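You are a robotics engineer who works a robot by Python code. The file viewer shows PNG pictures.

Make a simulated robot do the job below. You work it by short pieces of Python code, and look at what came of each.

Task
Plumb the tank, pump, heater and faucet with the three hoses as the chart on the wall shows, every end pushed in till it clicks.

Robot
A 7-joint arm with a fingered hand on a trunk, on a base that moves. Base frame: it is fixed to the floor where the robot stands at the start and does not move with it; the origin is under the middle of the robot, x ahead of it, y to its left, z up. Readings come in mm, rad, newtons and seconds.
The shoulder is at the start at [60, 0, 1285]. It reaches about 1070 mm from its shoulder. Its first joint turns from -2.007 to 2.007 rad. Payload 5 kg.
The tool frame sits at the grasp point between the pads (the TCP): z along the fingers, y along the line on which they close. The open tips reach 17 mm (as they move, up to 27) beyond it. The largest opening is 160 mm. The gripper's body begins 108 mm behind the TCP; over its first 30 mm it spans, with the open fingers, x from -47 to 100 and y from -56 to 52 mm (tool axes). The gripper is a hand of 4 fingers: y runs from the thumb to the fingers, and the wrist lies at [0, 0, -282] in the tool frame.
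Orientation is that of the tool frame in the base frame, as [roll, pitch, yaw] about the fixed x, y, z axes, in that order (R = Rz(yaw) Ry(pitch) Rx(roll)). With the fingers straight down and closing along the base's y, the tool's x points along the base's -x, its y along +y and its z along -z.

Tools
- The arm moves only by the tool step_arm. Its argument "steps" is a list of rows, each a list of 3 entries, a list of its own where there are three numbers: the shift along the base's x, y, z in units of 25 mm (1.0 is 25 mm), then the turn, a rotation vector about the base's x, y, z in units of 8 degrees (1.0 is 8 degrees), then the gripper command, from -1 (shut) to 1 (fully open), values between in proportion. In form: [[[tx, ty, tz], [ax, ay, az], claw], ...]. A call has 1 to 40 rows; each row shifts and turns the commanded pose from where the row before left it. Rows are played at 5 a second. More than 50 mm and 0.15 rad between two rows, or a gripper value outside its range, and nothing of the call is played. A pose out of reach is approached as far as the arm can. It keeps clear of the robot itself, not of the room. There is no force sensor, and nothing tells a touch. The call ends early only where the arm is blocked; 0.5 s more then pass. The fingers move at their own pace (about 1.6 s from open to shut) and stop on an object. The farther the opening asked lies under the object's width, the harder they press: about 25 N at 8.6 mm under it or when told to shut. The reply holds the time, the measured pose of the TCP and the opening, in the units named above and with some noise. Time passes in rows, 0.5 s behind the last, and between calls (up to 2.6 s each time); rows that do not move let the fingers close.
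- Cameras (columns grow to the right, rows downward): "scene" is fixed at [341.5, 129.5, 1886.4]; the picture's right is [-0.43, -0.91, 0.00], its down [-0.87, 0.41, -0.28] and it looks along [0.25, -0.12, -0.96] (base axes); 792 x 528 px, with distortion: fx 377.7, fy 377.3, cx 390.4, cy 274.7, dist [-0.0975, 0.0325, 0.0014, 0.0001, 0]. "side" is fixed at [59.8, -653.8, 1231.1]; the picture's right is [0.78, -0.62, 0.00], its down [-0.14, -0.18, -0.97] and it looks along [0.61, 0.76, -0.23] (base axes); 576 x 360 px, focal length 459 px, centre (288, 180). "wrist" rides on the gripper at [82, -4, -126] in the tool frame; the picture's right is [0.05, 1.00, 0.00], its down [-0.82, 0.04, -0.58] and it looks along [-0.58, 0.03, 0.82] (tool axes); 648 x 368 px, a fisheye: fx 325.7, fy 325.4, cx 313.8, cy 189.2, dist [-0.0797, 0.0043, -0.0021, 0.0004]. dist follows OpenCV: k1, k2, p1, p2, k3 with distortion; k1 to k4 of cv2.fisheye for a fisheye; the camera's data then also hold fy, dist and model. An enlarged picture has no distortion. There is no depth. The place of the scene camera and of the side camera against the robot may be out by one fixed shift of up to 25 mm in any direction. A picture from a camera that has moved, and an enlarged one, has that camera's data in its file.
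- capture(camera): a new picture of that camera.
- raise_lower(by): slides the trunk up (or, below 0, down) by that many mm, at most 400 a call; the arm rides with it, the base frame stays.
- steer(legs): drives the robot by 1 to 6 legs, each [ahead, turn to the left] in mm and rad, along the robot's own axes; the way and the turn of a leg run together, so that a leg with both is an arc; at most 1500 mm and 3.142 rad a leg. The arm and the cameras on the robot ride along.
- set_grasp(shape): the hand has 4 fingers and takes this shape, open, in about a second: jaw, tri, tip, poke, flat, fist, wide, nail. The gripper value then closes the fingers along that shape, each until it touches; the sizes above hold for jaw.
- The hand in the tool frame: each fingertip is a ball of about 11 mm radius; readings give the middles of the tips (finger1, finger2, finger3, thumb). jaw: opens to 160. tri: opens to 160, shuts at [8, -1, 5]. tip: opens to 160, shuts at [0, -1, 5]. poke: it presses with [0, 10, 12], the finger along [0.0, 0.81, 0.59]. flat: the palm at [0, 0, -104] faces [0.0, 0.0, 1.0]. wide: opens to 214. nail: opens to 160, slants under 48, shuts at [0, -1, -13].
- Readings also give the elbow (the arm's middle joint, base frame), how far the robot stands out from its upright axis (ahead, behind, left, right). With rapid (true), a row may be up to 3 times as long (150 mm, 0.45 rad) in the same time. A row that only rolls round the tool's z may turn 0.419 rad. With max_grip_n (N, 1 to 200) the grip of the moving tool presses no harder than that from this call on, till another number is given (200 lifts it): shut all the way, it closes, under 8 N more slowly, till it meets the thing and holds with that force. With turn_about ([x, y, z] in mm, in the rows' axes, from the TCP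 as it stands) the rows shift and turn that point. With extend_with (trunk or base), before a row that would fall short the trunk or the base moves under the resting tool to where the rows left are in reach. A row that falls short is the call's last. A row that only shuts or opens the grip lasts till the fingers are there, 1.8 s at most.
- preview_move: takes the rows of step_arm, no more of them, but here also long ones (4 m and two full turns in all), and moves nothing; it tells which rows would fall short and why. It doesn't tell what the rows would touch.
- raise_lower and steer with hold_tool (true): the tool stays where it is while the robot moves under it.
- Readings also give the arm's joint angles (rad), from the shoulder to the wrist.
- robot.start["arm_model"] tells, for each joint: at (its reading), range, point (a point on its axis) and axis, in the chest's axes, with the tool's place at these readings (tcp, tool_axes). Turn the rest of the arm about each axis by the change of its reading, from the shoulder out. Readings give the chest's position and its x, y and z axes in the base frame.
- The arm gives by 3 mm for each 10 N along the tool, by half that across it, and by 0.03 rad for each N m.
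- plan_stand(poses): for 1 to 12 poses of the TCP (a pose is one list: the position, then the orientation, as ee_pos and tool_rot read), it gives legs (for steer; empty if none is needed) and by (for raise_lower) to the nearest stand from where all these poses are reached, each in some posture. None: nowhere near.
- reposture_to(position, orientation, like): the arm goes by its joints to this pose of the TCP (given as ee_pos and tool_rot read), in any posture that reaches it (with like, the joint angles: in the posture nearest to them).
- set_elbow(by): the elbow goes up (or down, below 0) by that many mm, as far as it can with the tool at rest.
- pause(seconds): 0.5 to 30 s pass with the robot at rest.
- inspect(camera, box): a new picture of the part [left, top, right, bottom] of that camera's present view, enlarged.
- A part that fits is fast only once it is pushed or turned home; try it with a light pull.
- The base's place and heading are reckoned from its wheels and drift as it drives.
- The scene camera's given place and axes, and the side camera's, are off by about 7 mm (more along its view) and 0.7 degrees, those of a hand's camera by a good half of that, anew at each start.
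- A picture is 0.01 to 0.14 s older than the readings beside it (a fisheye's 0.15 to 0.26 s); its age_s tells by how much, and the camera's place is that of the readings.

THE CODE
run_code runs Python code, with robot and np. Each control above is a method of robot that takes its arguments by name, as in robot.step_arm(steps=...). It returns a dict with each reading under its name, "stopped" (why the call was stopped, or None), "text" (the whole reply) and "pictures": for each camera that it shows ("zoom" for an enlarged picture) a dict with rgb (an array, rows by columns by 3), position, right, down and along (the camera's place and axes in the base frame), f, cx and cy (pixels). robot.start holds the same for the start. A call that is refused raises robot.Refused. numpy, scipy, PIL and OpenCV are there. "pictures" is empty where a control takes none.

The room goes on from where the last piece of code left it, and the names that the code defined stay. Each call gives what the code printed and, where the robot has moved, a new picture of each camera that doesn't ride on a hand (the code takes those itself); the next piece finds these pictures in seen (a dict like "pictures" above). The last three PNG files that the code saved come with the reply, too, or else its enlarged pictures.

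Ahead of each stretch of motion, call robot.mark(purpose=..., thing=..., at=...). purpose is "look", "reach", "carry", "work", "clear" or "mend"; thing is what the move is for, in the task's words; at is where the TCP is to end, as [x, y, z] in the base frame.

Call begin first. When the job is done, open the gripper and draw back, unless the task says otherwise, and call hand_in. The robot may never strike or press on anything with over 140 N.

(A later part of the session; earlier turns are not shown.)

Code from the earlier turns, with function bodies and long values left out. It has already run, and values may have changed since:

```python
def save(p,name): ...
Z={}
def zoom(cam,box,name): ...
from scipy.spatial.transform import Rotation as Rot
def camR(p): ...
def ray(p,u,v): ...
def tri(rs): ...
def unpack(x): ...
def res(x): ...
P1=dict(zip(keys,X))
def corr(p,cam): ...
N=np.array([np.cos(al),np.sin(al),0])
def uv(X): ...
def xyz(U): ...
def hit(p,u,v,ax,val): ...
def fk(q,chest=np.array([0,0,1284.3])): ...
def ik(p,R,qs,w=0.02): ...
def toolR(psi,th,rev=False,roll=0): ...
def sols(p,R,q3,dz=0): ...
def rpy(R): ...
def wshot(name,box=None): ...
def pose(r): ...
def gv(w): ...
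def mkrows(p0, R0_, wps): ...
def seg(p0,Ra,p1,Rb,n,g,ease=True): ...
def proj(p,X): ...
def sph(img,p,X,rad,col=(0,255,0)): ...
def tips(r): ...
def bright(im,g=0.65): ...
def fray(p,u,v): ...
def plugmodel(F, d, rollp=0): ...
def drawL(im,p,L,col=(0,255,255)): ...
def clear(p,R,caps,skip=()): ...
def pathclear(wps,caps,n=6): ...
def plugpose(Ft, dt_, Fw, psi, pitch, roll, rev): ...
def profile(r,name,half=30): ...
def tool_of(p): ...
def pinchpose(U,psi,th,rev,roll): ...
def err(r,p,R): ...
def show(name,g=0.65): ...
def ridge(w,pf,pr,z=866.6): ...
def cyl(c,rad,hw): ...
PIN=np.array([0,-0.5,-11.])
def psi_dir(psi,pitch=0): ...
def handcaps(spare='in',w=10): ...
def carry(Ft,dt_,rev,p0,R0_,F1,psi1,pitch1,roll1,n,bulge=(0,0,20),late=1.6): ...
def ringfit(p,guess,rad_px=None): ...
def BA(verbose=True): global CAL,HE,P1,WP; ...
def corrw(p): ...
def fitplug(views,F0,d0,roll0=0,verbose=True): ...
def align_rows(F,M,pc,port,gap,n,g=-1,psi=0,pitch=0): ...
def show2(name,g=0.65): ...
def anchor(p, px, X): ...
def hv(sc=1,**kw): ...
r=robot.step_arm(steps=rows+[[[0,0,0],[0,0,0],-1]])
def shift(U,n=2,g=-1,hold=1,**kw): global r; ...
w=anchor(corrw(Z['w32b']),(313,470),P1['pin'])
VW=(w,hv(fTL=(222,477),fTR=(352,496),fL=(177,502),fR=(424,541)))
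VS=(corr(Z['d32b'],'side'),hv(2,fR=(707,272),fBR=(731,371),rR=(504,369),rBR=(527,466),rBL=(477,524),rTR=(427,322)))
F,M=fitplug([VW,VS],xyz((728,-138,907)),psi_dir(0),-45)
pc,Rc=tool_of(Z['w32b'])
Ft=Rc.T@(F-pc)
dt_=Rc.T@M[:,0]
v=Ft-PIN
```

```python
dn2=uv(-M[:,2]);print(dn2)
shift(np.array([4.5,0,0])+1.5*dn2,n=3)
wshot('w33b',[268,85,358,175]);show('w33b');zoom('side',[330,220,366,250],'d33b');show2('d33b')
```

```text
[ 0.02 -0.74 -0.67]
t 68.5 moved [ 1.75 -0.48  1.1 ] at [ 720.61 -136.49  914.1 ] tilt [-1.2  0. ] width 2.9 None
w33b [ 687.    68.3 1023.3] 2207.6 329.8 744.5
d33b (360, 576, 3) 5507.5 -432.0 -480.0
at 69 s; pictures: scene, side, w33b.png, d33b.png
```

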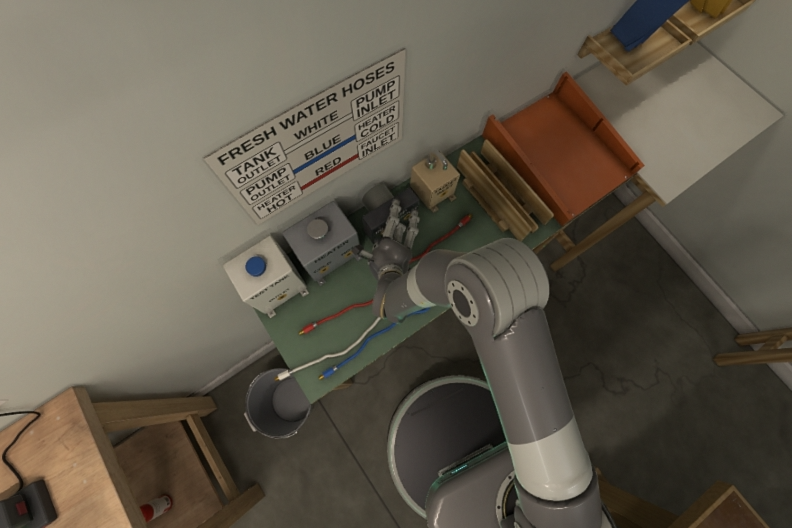

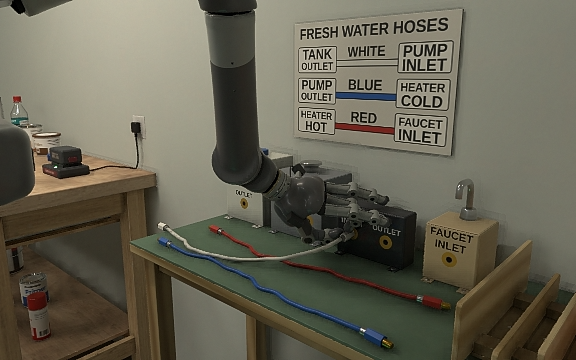

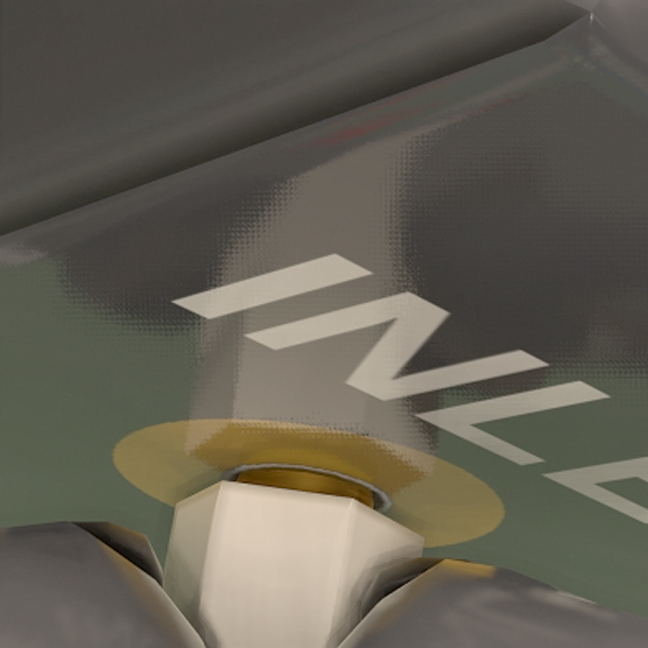

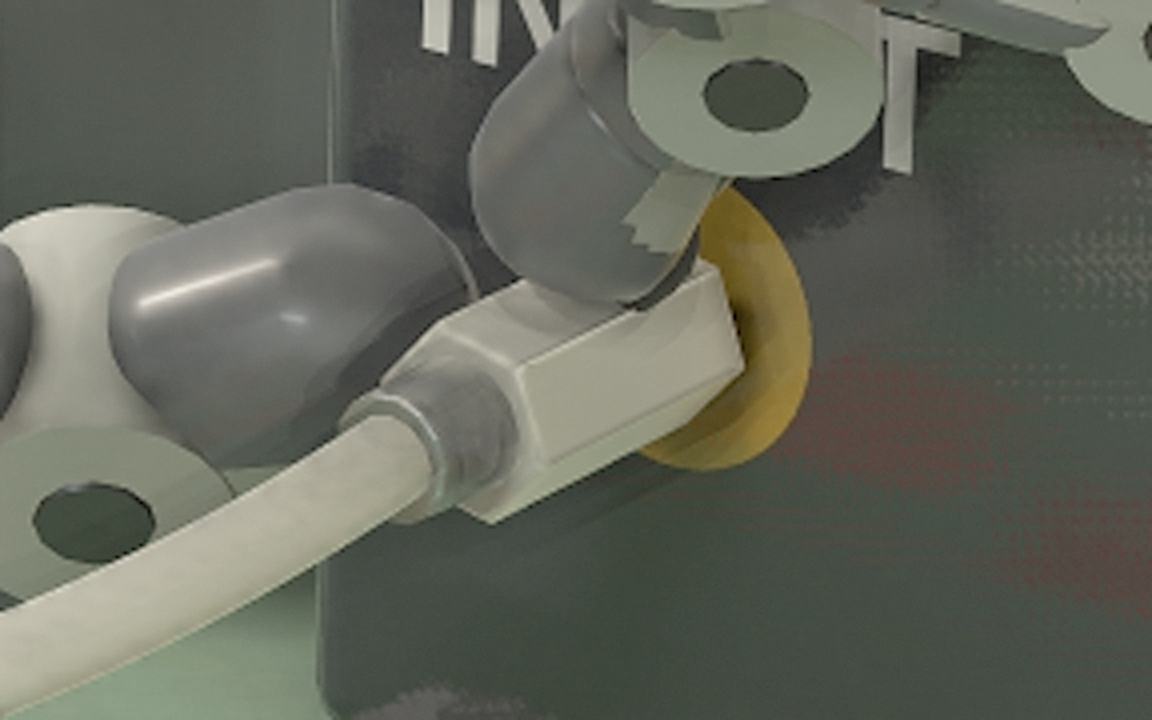

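```python
shift(np.array([4,0,0])+0.5*dn2,n=2)
wshot('w34b',[268,85,358,175]);show('w34b');zoom('side',[330,220,366,250],'d34b');show2('d34b')
```

```text
t 69.6 moved [ 2.52 -0.1  -1.6 ] at [ 723.12 -136.59  912.5 ] tilt [-1.5 -0.1] width 3.5 None
w34b [ 690.2   68.7 1022.2] 2207.6 329.8 744.5
d34b (360, 576, 3) 5507.5 -432.0 -480.0
at 70 s; pictures: scene, side, w34b.png, d34b.png
```

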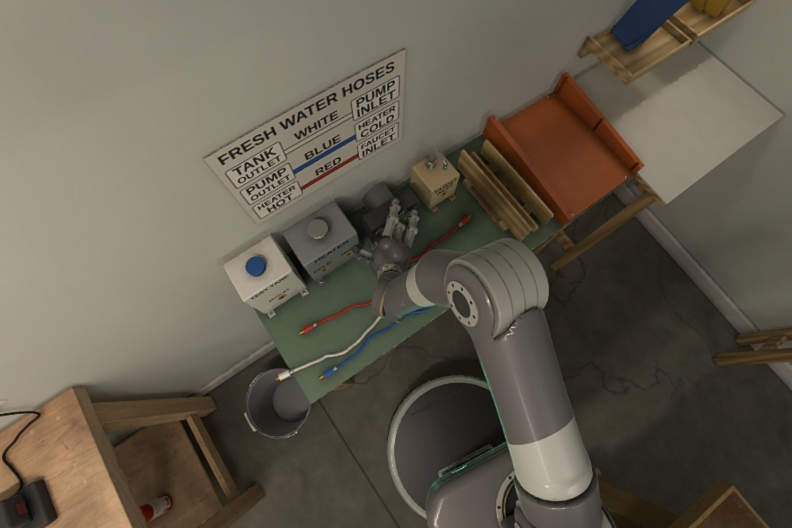

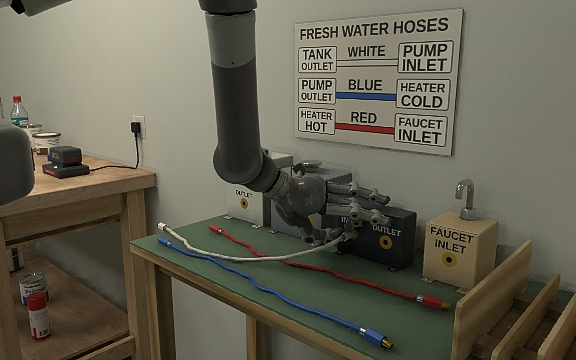

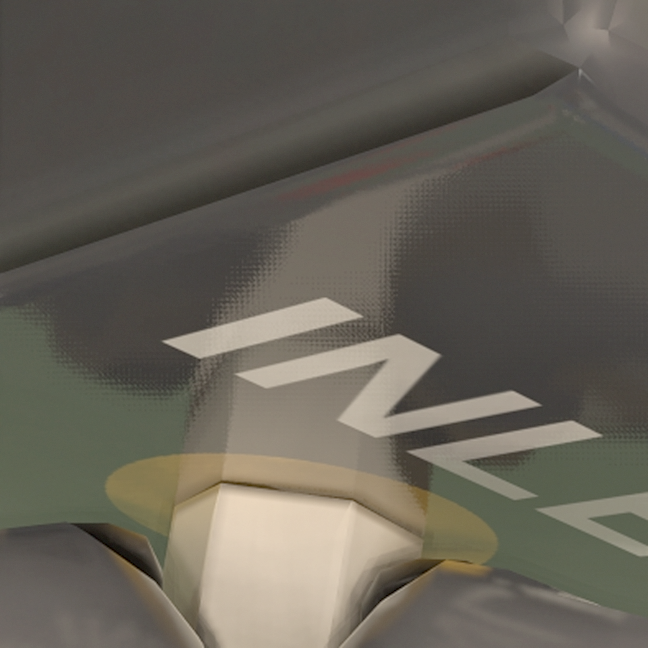

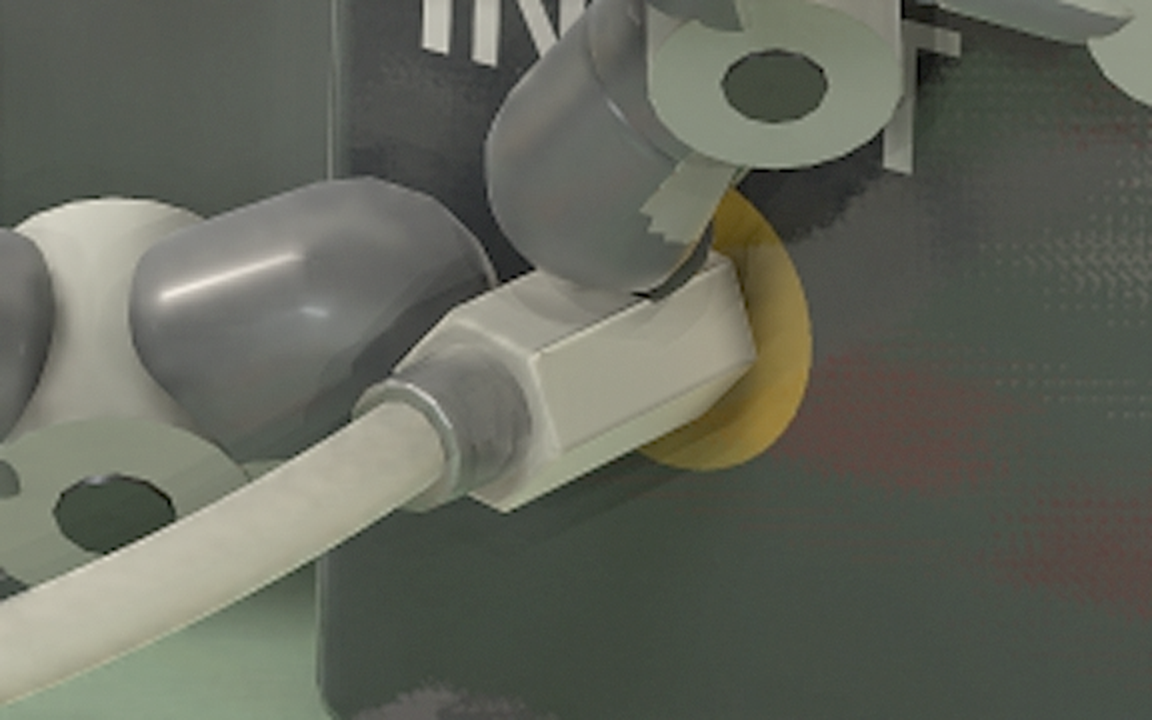

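```python
robot.mark(purpose='work',thing='white hose, right end: light pull',at=(np.array(r['ee_pos'])-2*N).round().tolist())
shift((-11,0,0),n=4)
wshot('w35b',[268,85,358,175]);show('w35b');zoom('side',[330,220,366,250],'d35b');show2('d35b')
```

```text
t 70.8 moved [-0.21 -0.07  0.  ] at [ 722.91 -136.66  912.5 ] tilt [-0.2  0. ] width 2.3 None
w35b [ 688.    68.9 1021.8] 2207.6 329.8 744.5
d35b (360, 576, 3) 5507.5 -432.0 -480.0
at 71 s; pictures: scene, side, w35b.png, d35b.png
```

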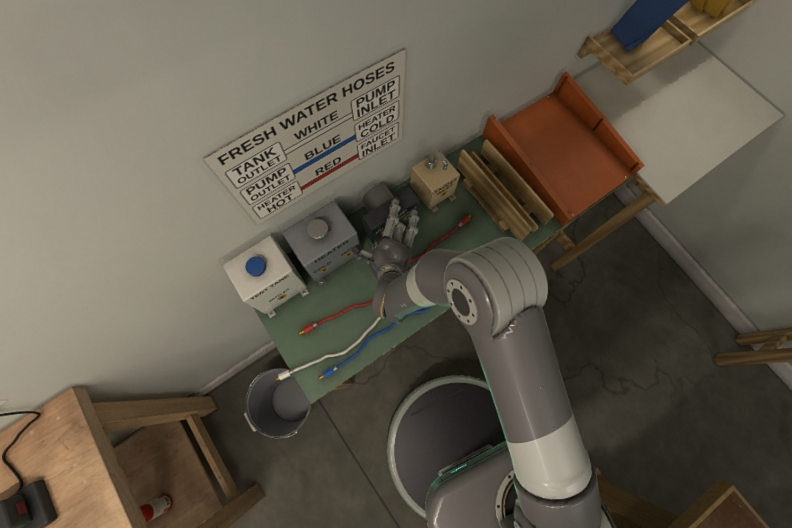

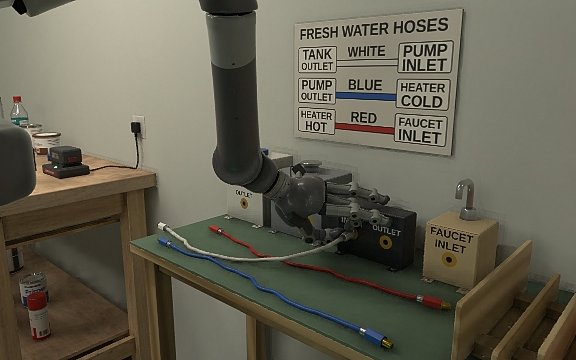

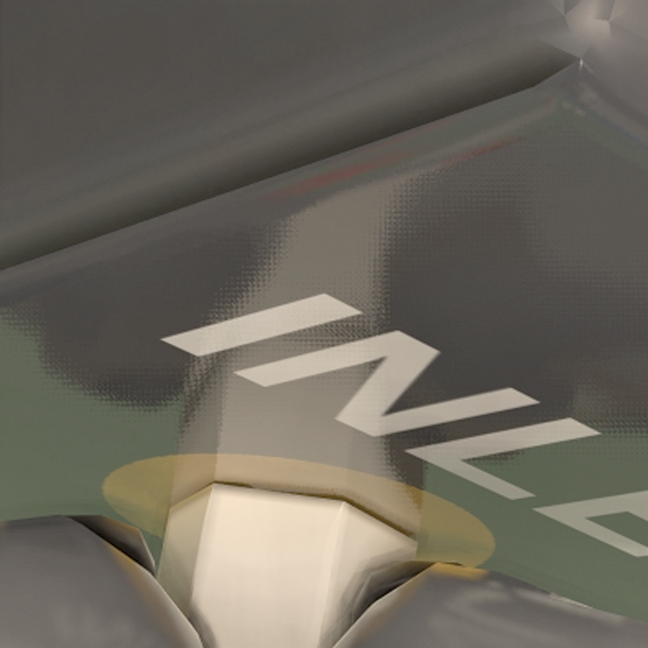

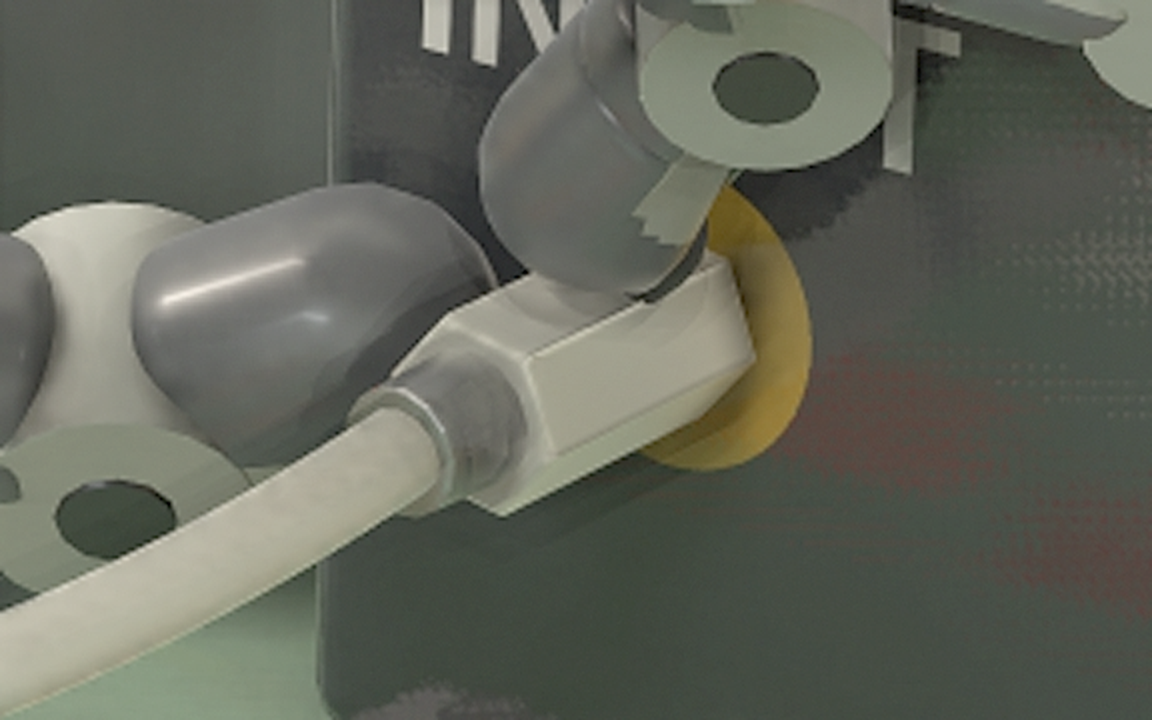

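```python
shift((-5,0,0),n=2)
wshot('w36b',[268,85,358,175]);show('w36b');zoom('scene',[260,200,520,410],'s36');show('s36',0.8)
```

```text
t 71.7 moved [-1.05  0.37  1.1 ] at [ 721.86 -136.29  913.6 ] tilt [0.7 0.1] width 1.4 None
w36b [ 686.1   68.6 1021.4] 2207.6 329.8 744.5
s36 (524, 792, 3) 922.6 396.9 185.8
at 72 s; pictures: scene, side, w36b.png, s36.png
```

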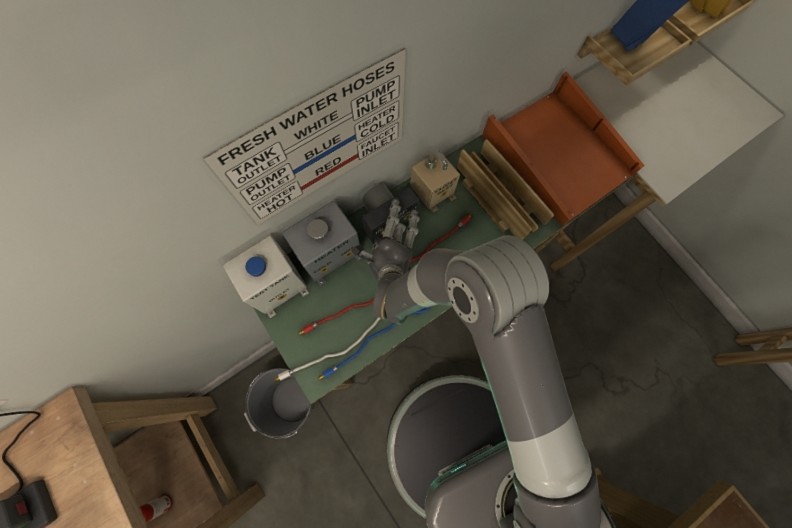

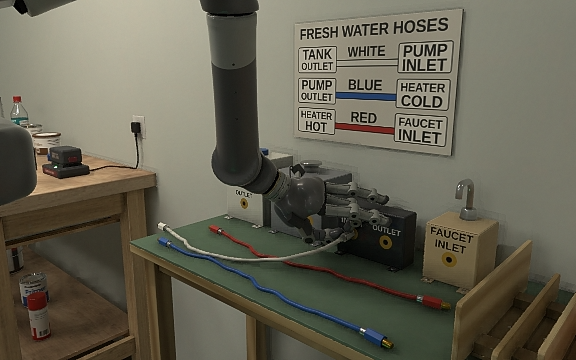

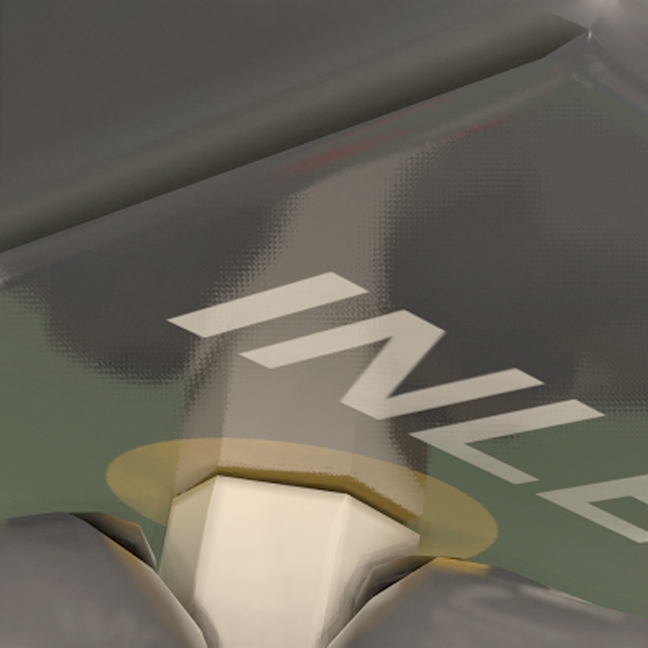

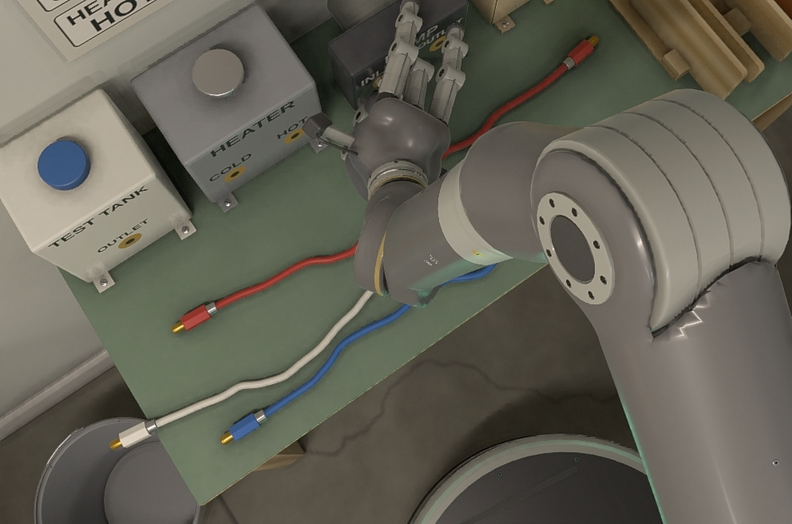

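```python
shift((4.5,0,0),n=2)
wshot('w37b',[268,85,358,175]);show('w37b')
```

```text
t 72.4 moved [0. 0. 0.] at [ 721.86 -136.29  913.6 ] tilt [0.3 0.1] width 1.4 None
w37b [ 687.    67.6 1021.9] 2207.6 329.8 744.5
at 72 s; pictures: scene, side, w37b.png
```

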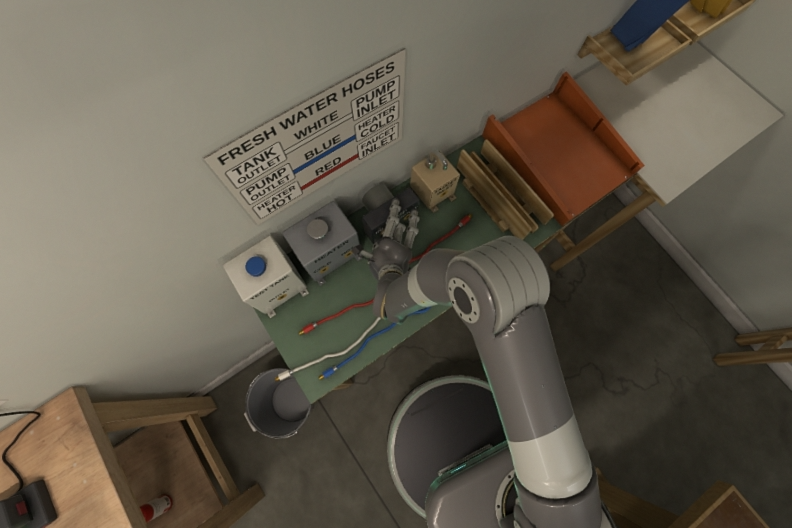

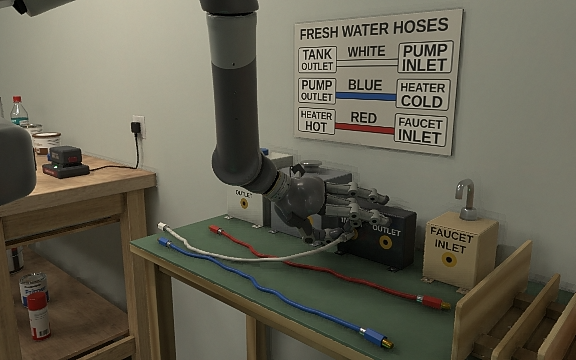

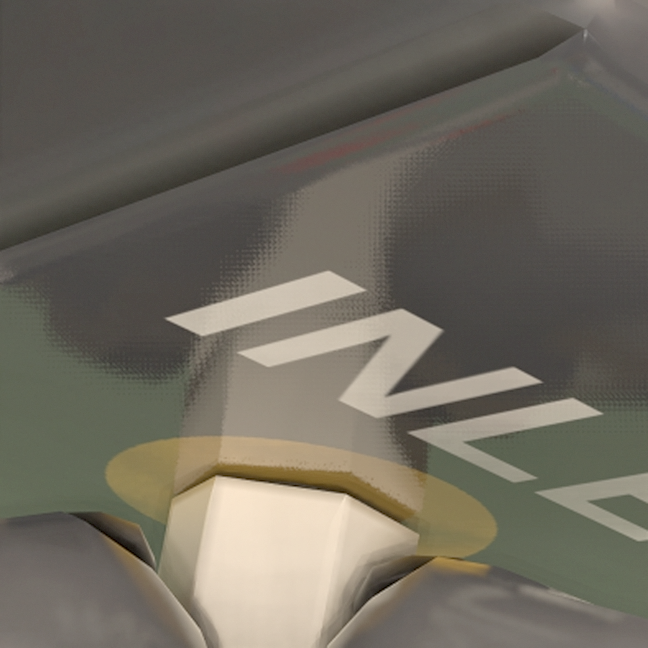

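```python
robot.mark(purpose='work',thing='white hose, right end into the pump inlet',at=(np.array(r['ee_pos'])+N).round().tolist())
shift((11,0,0),n=3,hold=0)
wshot('w38b',[268,85,358,175]);show('w38b')
s=corr(Z['s36'],'scene')
print('white L',hit(s,150,427,2,866),hit(s,111,445,2,866),'blue L',hit(s,260,417,2,866.6),hit(s,221,440,2,866.6),'red L',hit(s,210,308,2,866.6),hit(s,173,330,2,866.6),'red R',hit(s,571,63,2,866.6),hit(s,597,37,2,866.6))
zoom('side',[340,300,420,350],'d38');show('d38')
```

```text
t 73.4 moved [0.28 0.46 0.6 ] at [ 722.13 -135.82  914.2 ] tilt [-1.2  0. ] width 2.0 None
w38b [ 688.3   68.5 1022.4] 2207.6 329.8 744.5
white L [555.67 289.83 866.  ] [563.3  334.26 866.  ] blue L [496.66 185.32 866.6 ] [500.11 232.98 866.6 ] red L [629.64 168.59 866.6 ] [632.05 215.58 866.6 ] red R [ 635.76 -345.97  866.6 ] [ 645.02 -392.84  866.6 ]
d38 (360, 576, 3) 3304.5 -374.4 -864.0
at 73 s; pictures: scene, side, w38b.png, d38.png
```

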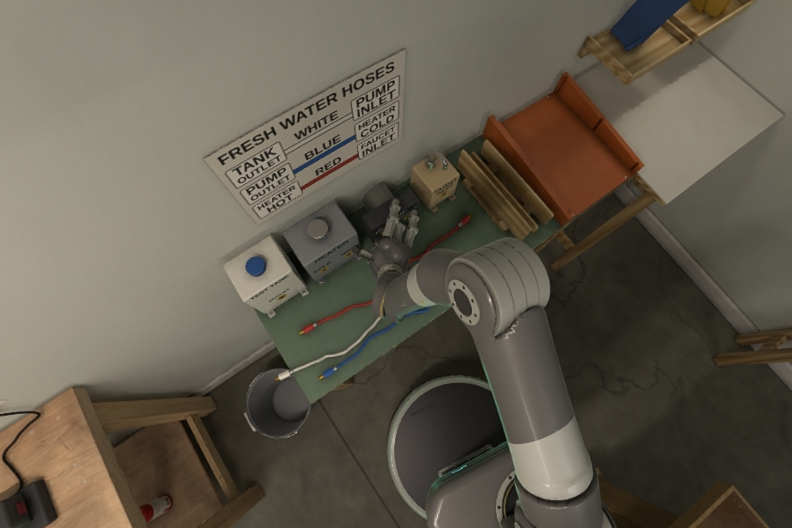

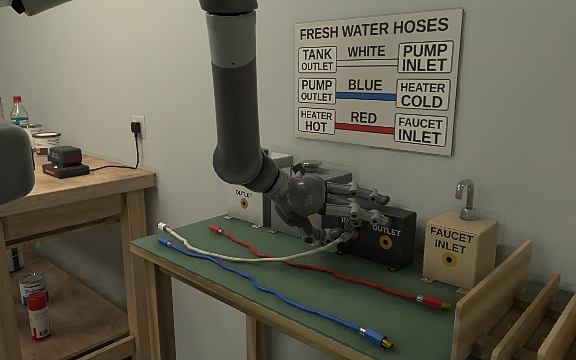

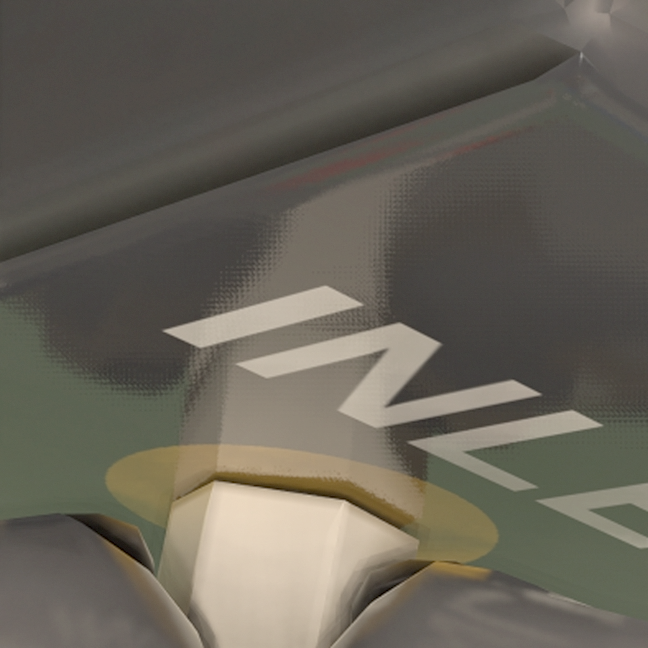

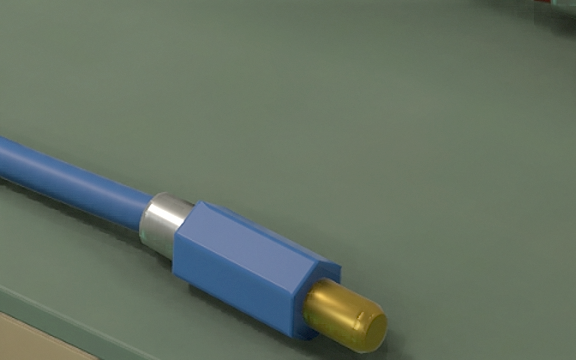

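```python
shift((3.5,0,0),n=2,hold=0)
wshot('w39b',[268,85,358,175]);show('w39b');zoom('side',[330,220,366,250],'d39b');show2('d39b')
```

```text
t 74.1 moved [ 1.25  0.21 -0.2 ] at [ 723.38 -135.62  914.  ] tilt [-1.8 -0.1] width 3.1 None
w39b [ 690.2   68.7 1023.3] 2207.6 329.8 744.5
d39b (360, 576, 3) 5507.5 -432.0 -480.0
at 74 s; pictures: scene, side, w39b.png, d39b.png
```

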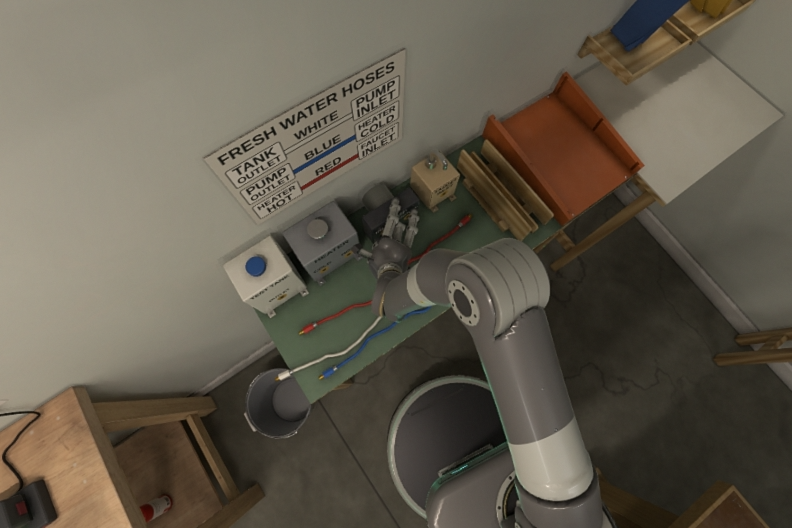

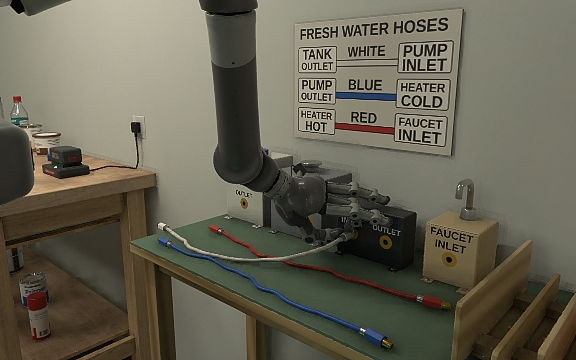

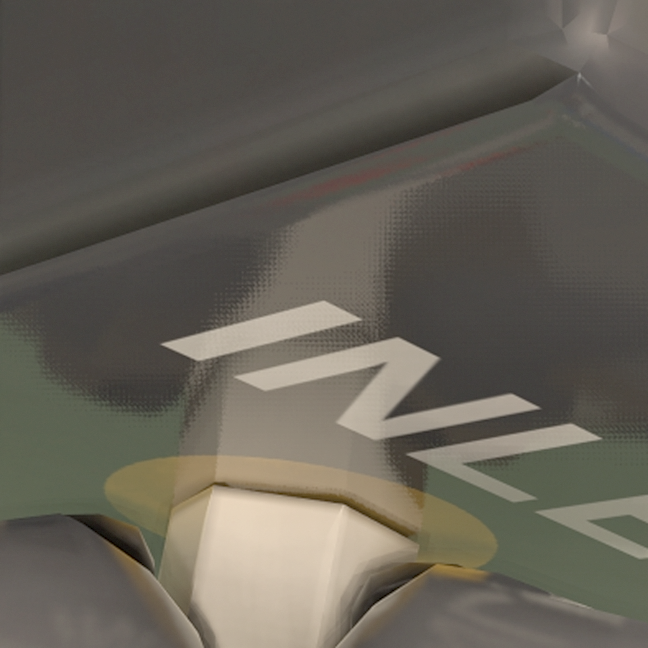

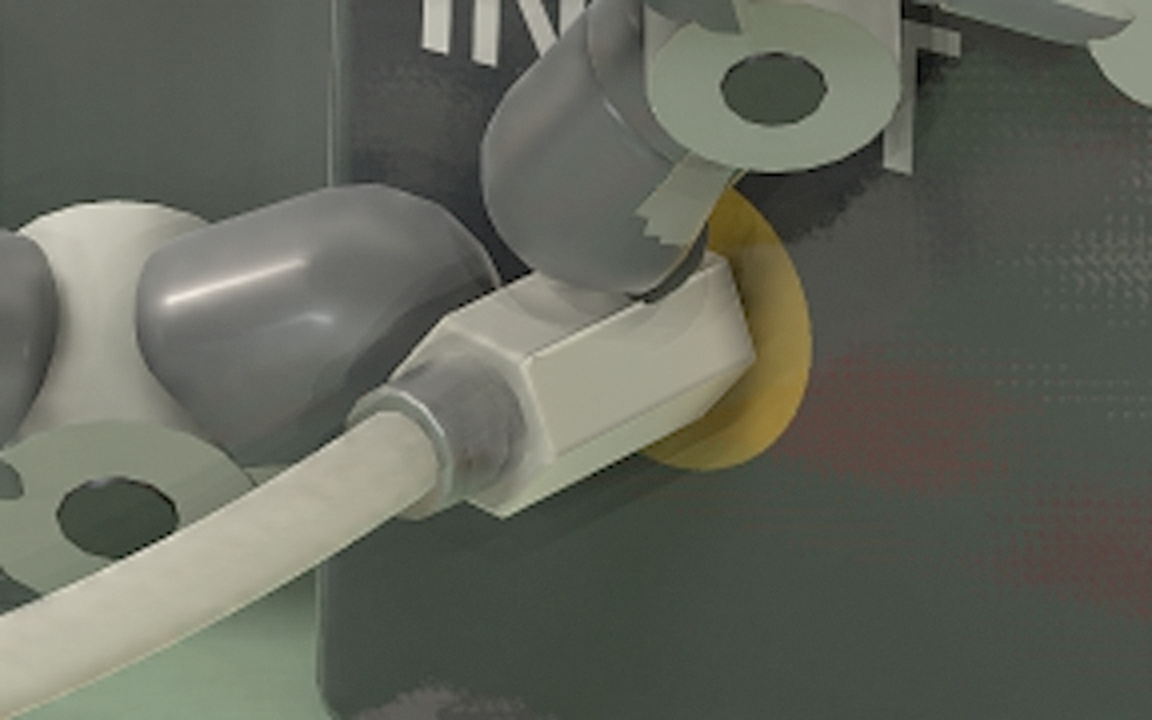

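```python
robot.mark(purpose='clear',thing='white hose, right end',at=r['ee_pos'])
shift((-10,0,0),n=3,hold=0)
def fing(r): f=np.array(r['fingertips']);print('t',r['time_s'],'w',r['gripper_width'],'spare',f[0,1:],f[2,1:],'f2',f[1,1:],'th',f[3,1:],'dist %.1f'%(f[1,1]-f[3,1]))
fing(r)
for k in range(3):
    r=robot.step_arm(steps=[[[0,0,0],[0,0,0],gv(7)]]*3);fing(r)
wshot('w40b',[250,110,380,240]);show('w40b')
```

```text
t 74.9 moved [ 0.25 -0.34  0.2 ] at [ 723.63 -135.96  914.2 ] tilt [-0.3  0. ] width 3.4 None
t 74.9 w 3.4 spare [93.5  4.6] [94.3  4.6] f2 [ 10.7 -12.5] th [-19.1 -12.1] dist 29.8
t 75.7 w 7.6 spare [93.5  4.6] [94.3  4.6] f2 [ 12.  -12.2] th [-19.3 -11.9] dist 31.3
t 76.4 w 8.1 spare [93.5  4.6] [94.3  4.6] f2 [ 12.  -12.2] th [-19.3 -11.9] dist 31.3
t 77.2 w 8.1 spare [93.5  4.6] [94.3  4.6] f2 [ 12.  -12.2] th [-19.3 -11.9] dist 31.3
w40b [ 689.9   68.8 1020.9] 1556.2 317.6 396.9
at 77 s; pictures: scene, side, w40b.png
```

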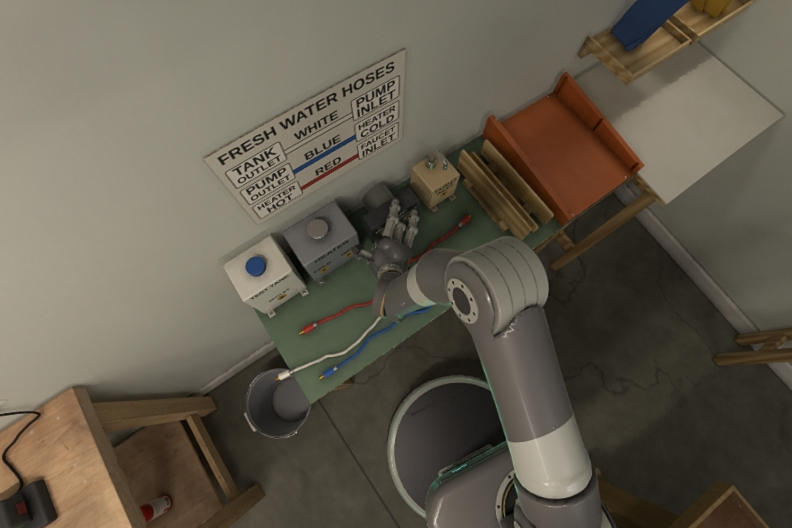

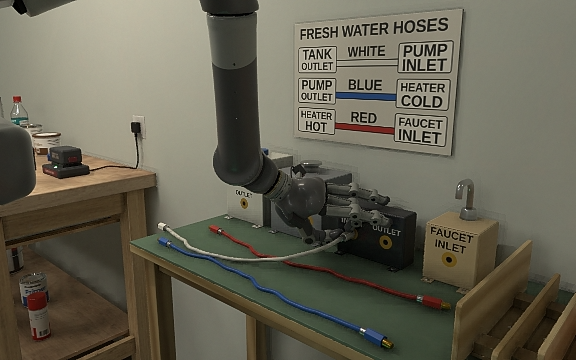

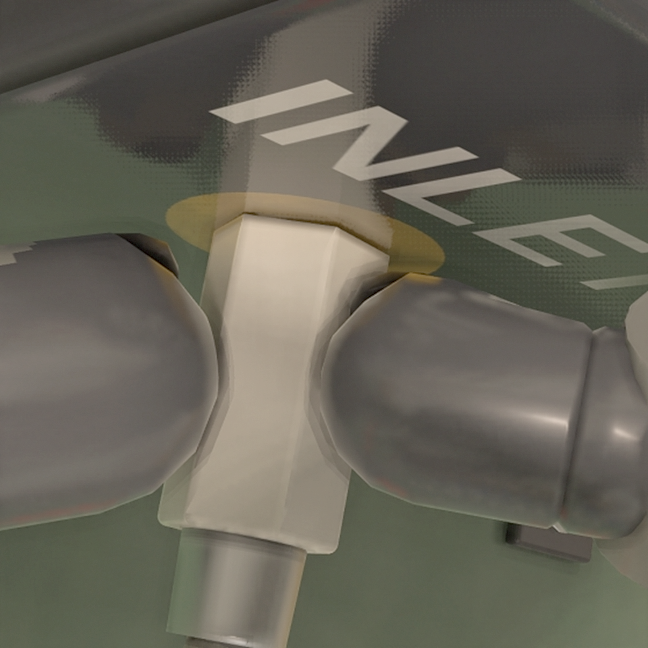

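```python
for k in range(2):
    r=robot.step_arm(steps=[[[0,0,0],[0,0,0],gv(12)]]*3);fing(r)
wshot('w41b',[250,110,380,240]);show('w41b')
for k in range(2):
    r=robot.step_arm(steps=[[[0,0,0],[0,0,0],gv(27)]]*1);fing(r)
wshot('w42b',[250,110,380,240]);show('w42b')
```

```text
t 78.5 w 11.8 spare [117.  -8.] [118.7  -9.9] f2 [ 16.1 -12. ] th [-19.8 -13.1] dist 35.9
t 79.3 w 12.7 spare [121.8 -13.1] [122.1 -14.1] f2 [ 16.8 -12.6] th [-19.8 -13.1] dist 36.6
w41b [ 690.1   68.3 1020.7] 1556.2 317.6 396.9
t 80.2 w 25.8 spare [122.1 -12.4] [124.3 -14.2] f2 [ 24.2 -12.3] th [-26.5 -13.9] dist 50.7
t 80.4 w 26.0 spare [122.1 -12.4] [124.3 -14.2] f2 [ 24.2 -12.3] th [-26.5 -13.9] dist 50.7
w42b [ 690.1   68.2 1020.7] 1556.2 317.6 396.9
at 80 s; pictures: scene, side, w41b.png, w42b.png
```

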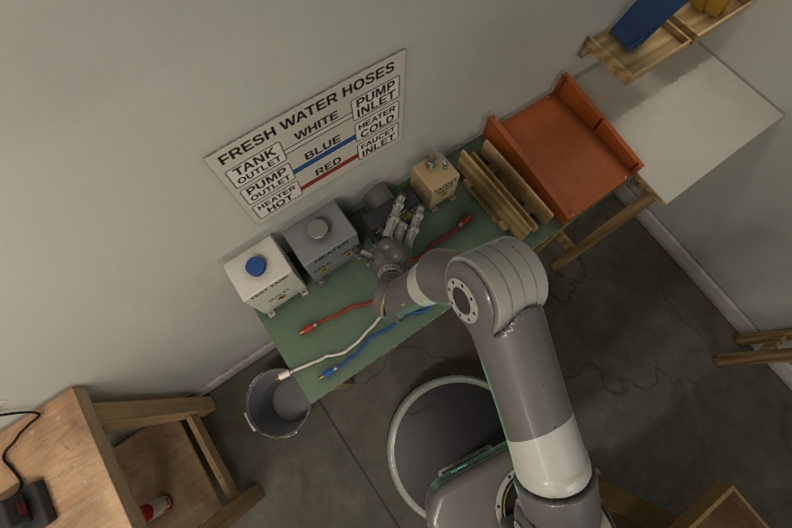

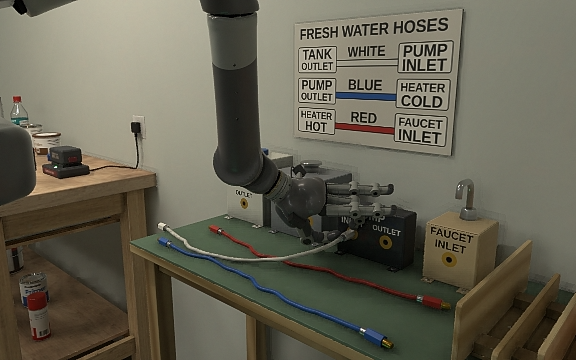

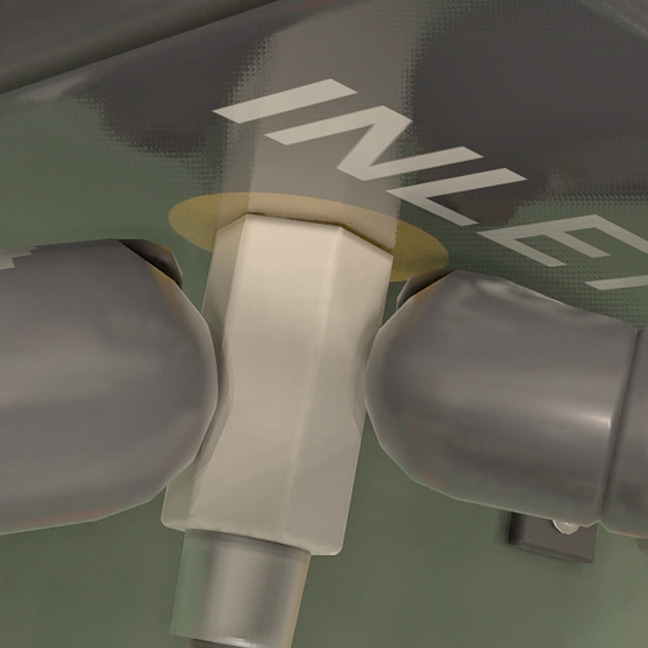

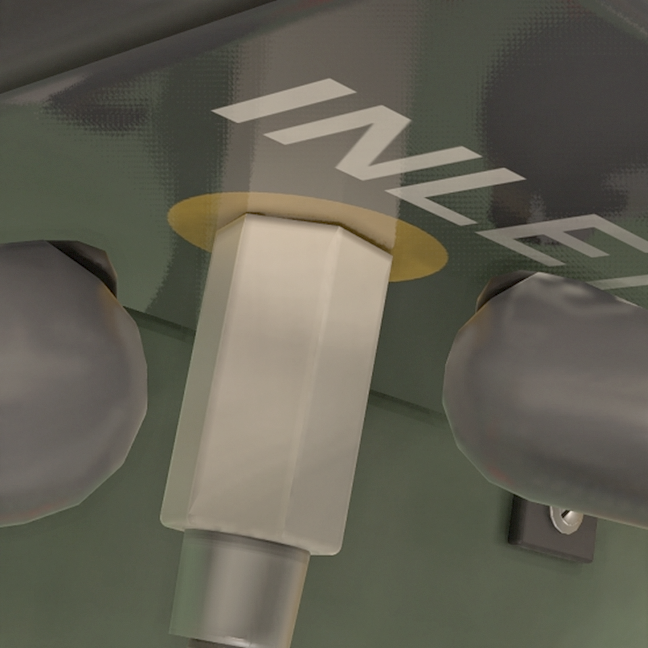

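```python
HOSES={'white':np.array([(733,-138,907),(690,-138,906),(640,-128,893),(590,-100,872),(550,-50,862),(525,30,861),(540,200,861),(560,330,866)],float)}
def segdist(P,poly):
    best=np.full(len(P),1e9)
    for a_,b_ in zip(poly[:-1],poly[1:]):
        t=np.clip((P-a_)@(b_-a_)/((b_-a_)@(b_-a_)),0,1);best=np.minimum(best,np.linalg.norm(P-a_-t[:,None]*(b_-a_),axis=1))
    return best
_clear=clear
def clear(p,R,caps,skip=()):
    out=_clear(p,R,caps,skip)
    for nm,a_,b_,rad in caps:
        X=np.array([uv(p+R@(np.array(a_)+(np.array(b_)-np.array(a_))*s)) for s in np.linspace(0,1,7)])
        for hn,poly in HOSES.items(): out[(nm,hn)]=min(out.get((nm,hn),1e9),segdist(X,poly).min()-rad-5)
    return out
def pathclear(wps,caps,n=6):
    out={}
    for i,(p,R,g) in enumerate(wps):
        for k,v in clear(p,R,caps).items():
            if v<out.get(k,(1e9,))[0]: out[k]=(v,i)
    print('; '.join('%s/%s %.1f @%d'%(k[0],k[1],v[0],v[1]) for k,v in sorted(out.items(),key=lambda kv:kv[1][0])[:n]))
from scipy.interpolate import PchipInterpolator
from scipy.spatial.transform import RotationSpline
def flow(keys_,ns,g):
    # smooth path of the pinch point through key poses; ns rows per leg
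    ts=np.r_[0,np.cumsum(ns)];P=np.array([p+R@PIN for p,R in keys_])
    f=PchipInterpolator(ts,P);out=[]
    for i in range(1,ts[-1]+1):
        j=min(np.searchsorted(ts,i,side='left')-1,len(ns)-1);s=(i-ts[j])/ns[j]
        Ra,Rb=keys_[j][1],keys_[j+1][1];R=Rot.from_rotvec(Rot.from_matrix(Rb@Ra.T).as_rotvec()*s).as_matrix()@Ra
        out.append((f(i)-R@PIN,R,g[j] if isinstance(g,(list,tuple)) else g))
    return out
def check(p0,Rc,wps,caps,n=6):
    pathclear(wps,caps,n);rows=mkrows(p0,Rc,wps)
    print(len(rows),'rows, max turn %.3f, max shift %.1f'%(max(np.linalg.norm(x[1]) for x in rows)*np.deg2rad(8),max(np.linalg.norm(x[0]) for x in rows)*25));return rows
p0,Rc=pose(r)
k1=(p0+xyz((-22,14,24)),Rc)
k2=pinchpose((640,-230,965),-40,40,True,22)
pA,RA=pinchpose((638,-360,912),-79,35,True,5.5)
k3=pinchpose((634,-345,940),-72,36,True,8)
wps=flow([(p0,Rc),k1,k2,k3,(pA,RA)],[3,7,6,3],gv(27))
rows=check(p0,Rc,wps[:],handcaps('out',27),8);pathclear(wps[2:],handcaps('out',27));pv=robot.preview_move(steps=rows)['text'];print(pv)
```

```text
f2/pump 9.8 @0; thumb/pump 13.6 @0; thumb/faucet 13.6 @18; thumb/white 16.0 @6; f2/white 19.8 @0; thumb/table 23.6 @0; thumb/heater 27.9 @0; spare-30/pump 31.0 @0
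19 rows, max turn 0.129, max shift 23.8
thumb/faucet 13.6 @16; thumb/white 16.0 @4; f2/pump 24.4 @0; thumb/pump 28.2 @0; spare+30/board 34.3 @15; f2/white 34.9 @0
every row is in reach
fingertips at the last pose, as now bent (base frame): [[581.0, -320.0, 943.0], [662.0, -263.0, 916.0], [559.0, -274.0, 910.0], [709.0, -245.0, 912.0]]
at 80 s; pictures: scene, side
```

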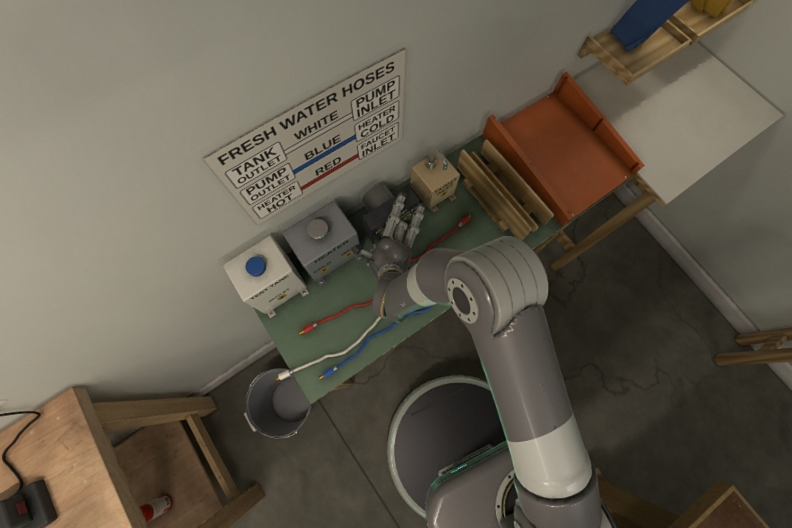

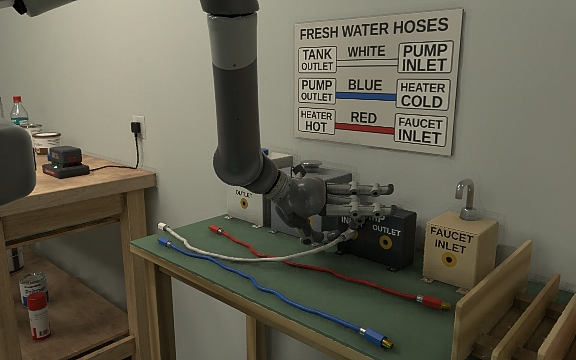

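```python
robot.mark(purpose='reach',thing='red hose, right end',at=pA.round().tolist())
r=robot.step_arm(steps=rows);fing(r);err(r,pA,RA)
wshot('w43a',[200,90,440,290]);show('w43a');zoom('side',[310,215,390,265],'d43');show('d43');zoom('scene',[260,200,520,410],'s43');show('s43',0.8)
```

```text
t 84.6 w 26.0 spare [122.1 -12.4] [124.3 -14.2] f2 [ 24.2 -12.3] th [-26.5 -13.9] dist 50.7
err [-1.32 -0.81 -0.28] [0.4  4.86 3.01] chest tilt [0.2 0. ] width 26.0
w43a [ 704.1 -250.5 1049. ] 792.1 304.9 321.3
d43 (360, 576, 3) 3304.5 -158.4 -252.0
s43 (524, 792, 3) 922.6 396.9 185.8
at 85 s; pictures: scene, side, w43a.png, d43.png, s43.png
```

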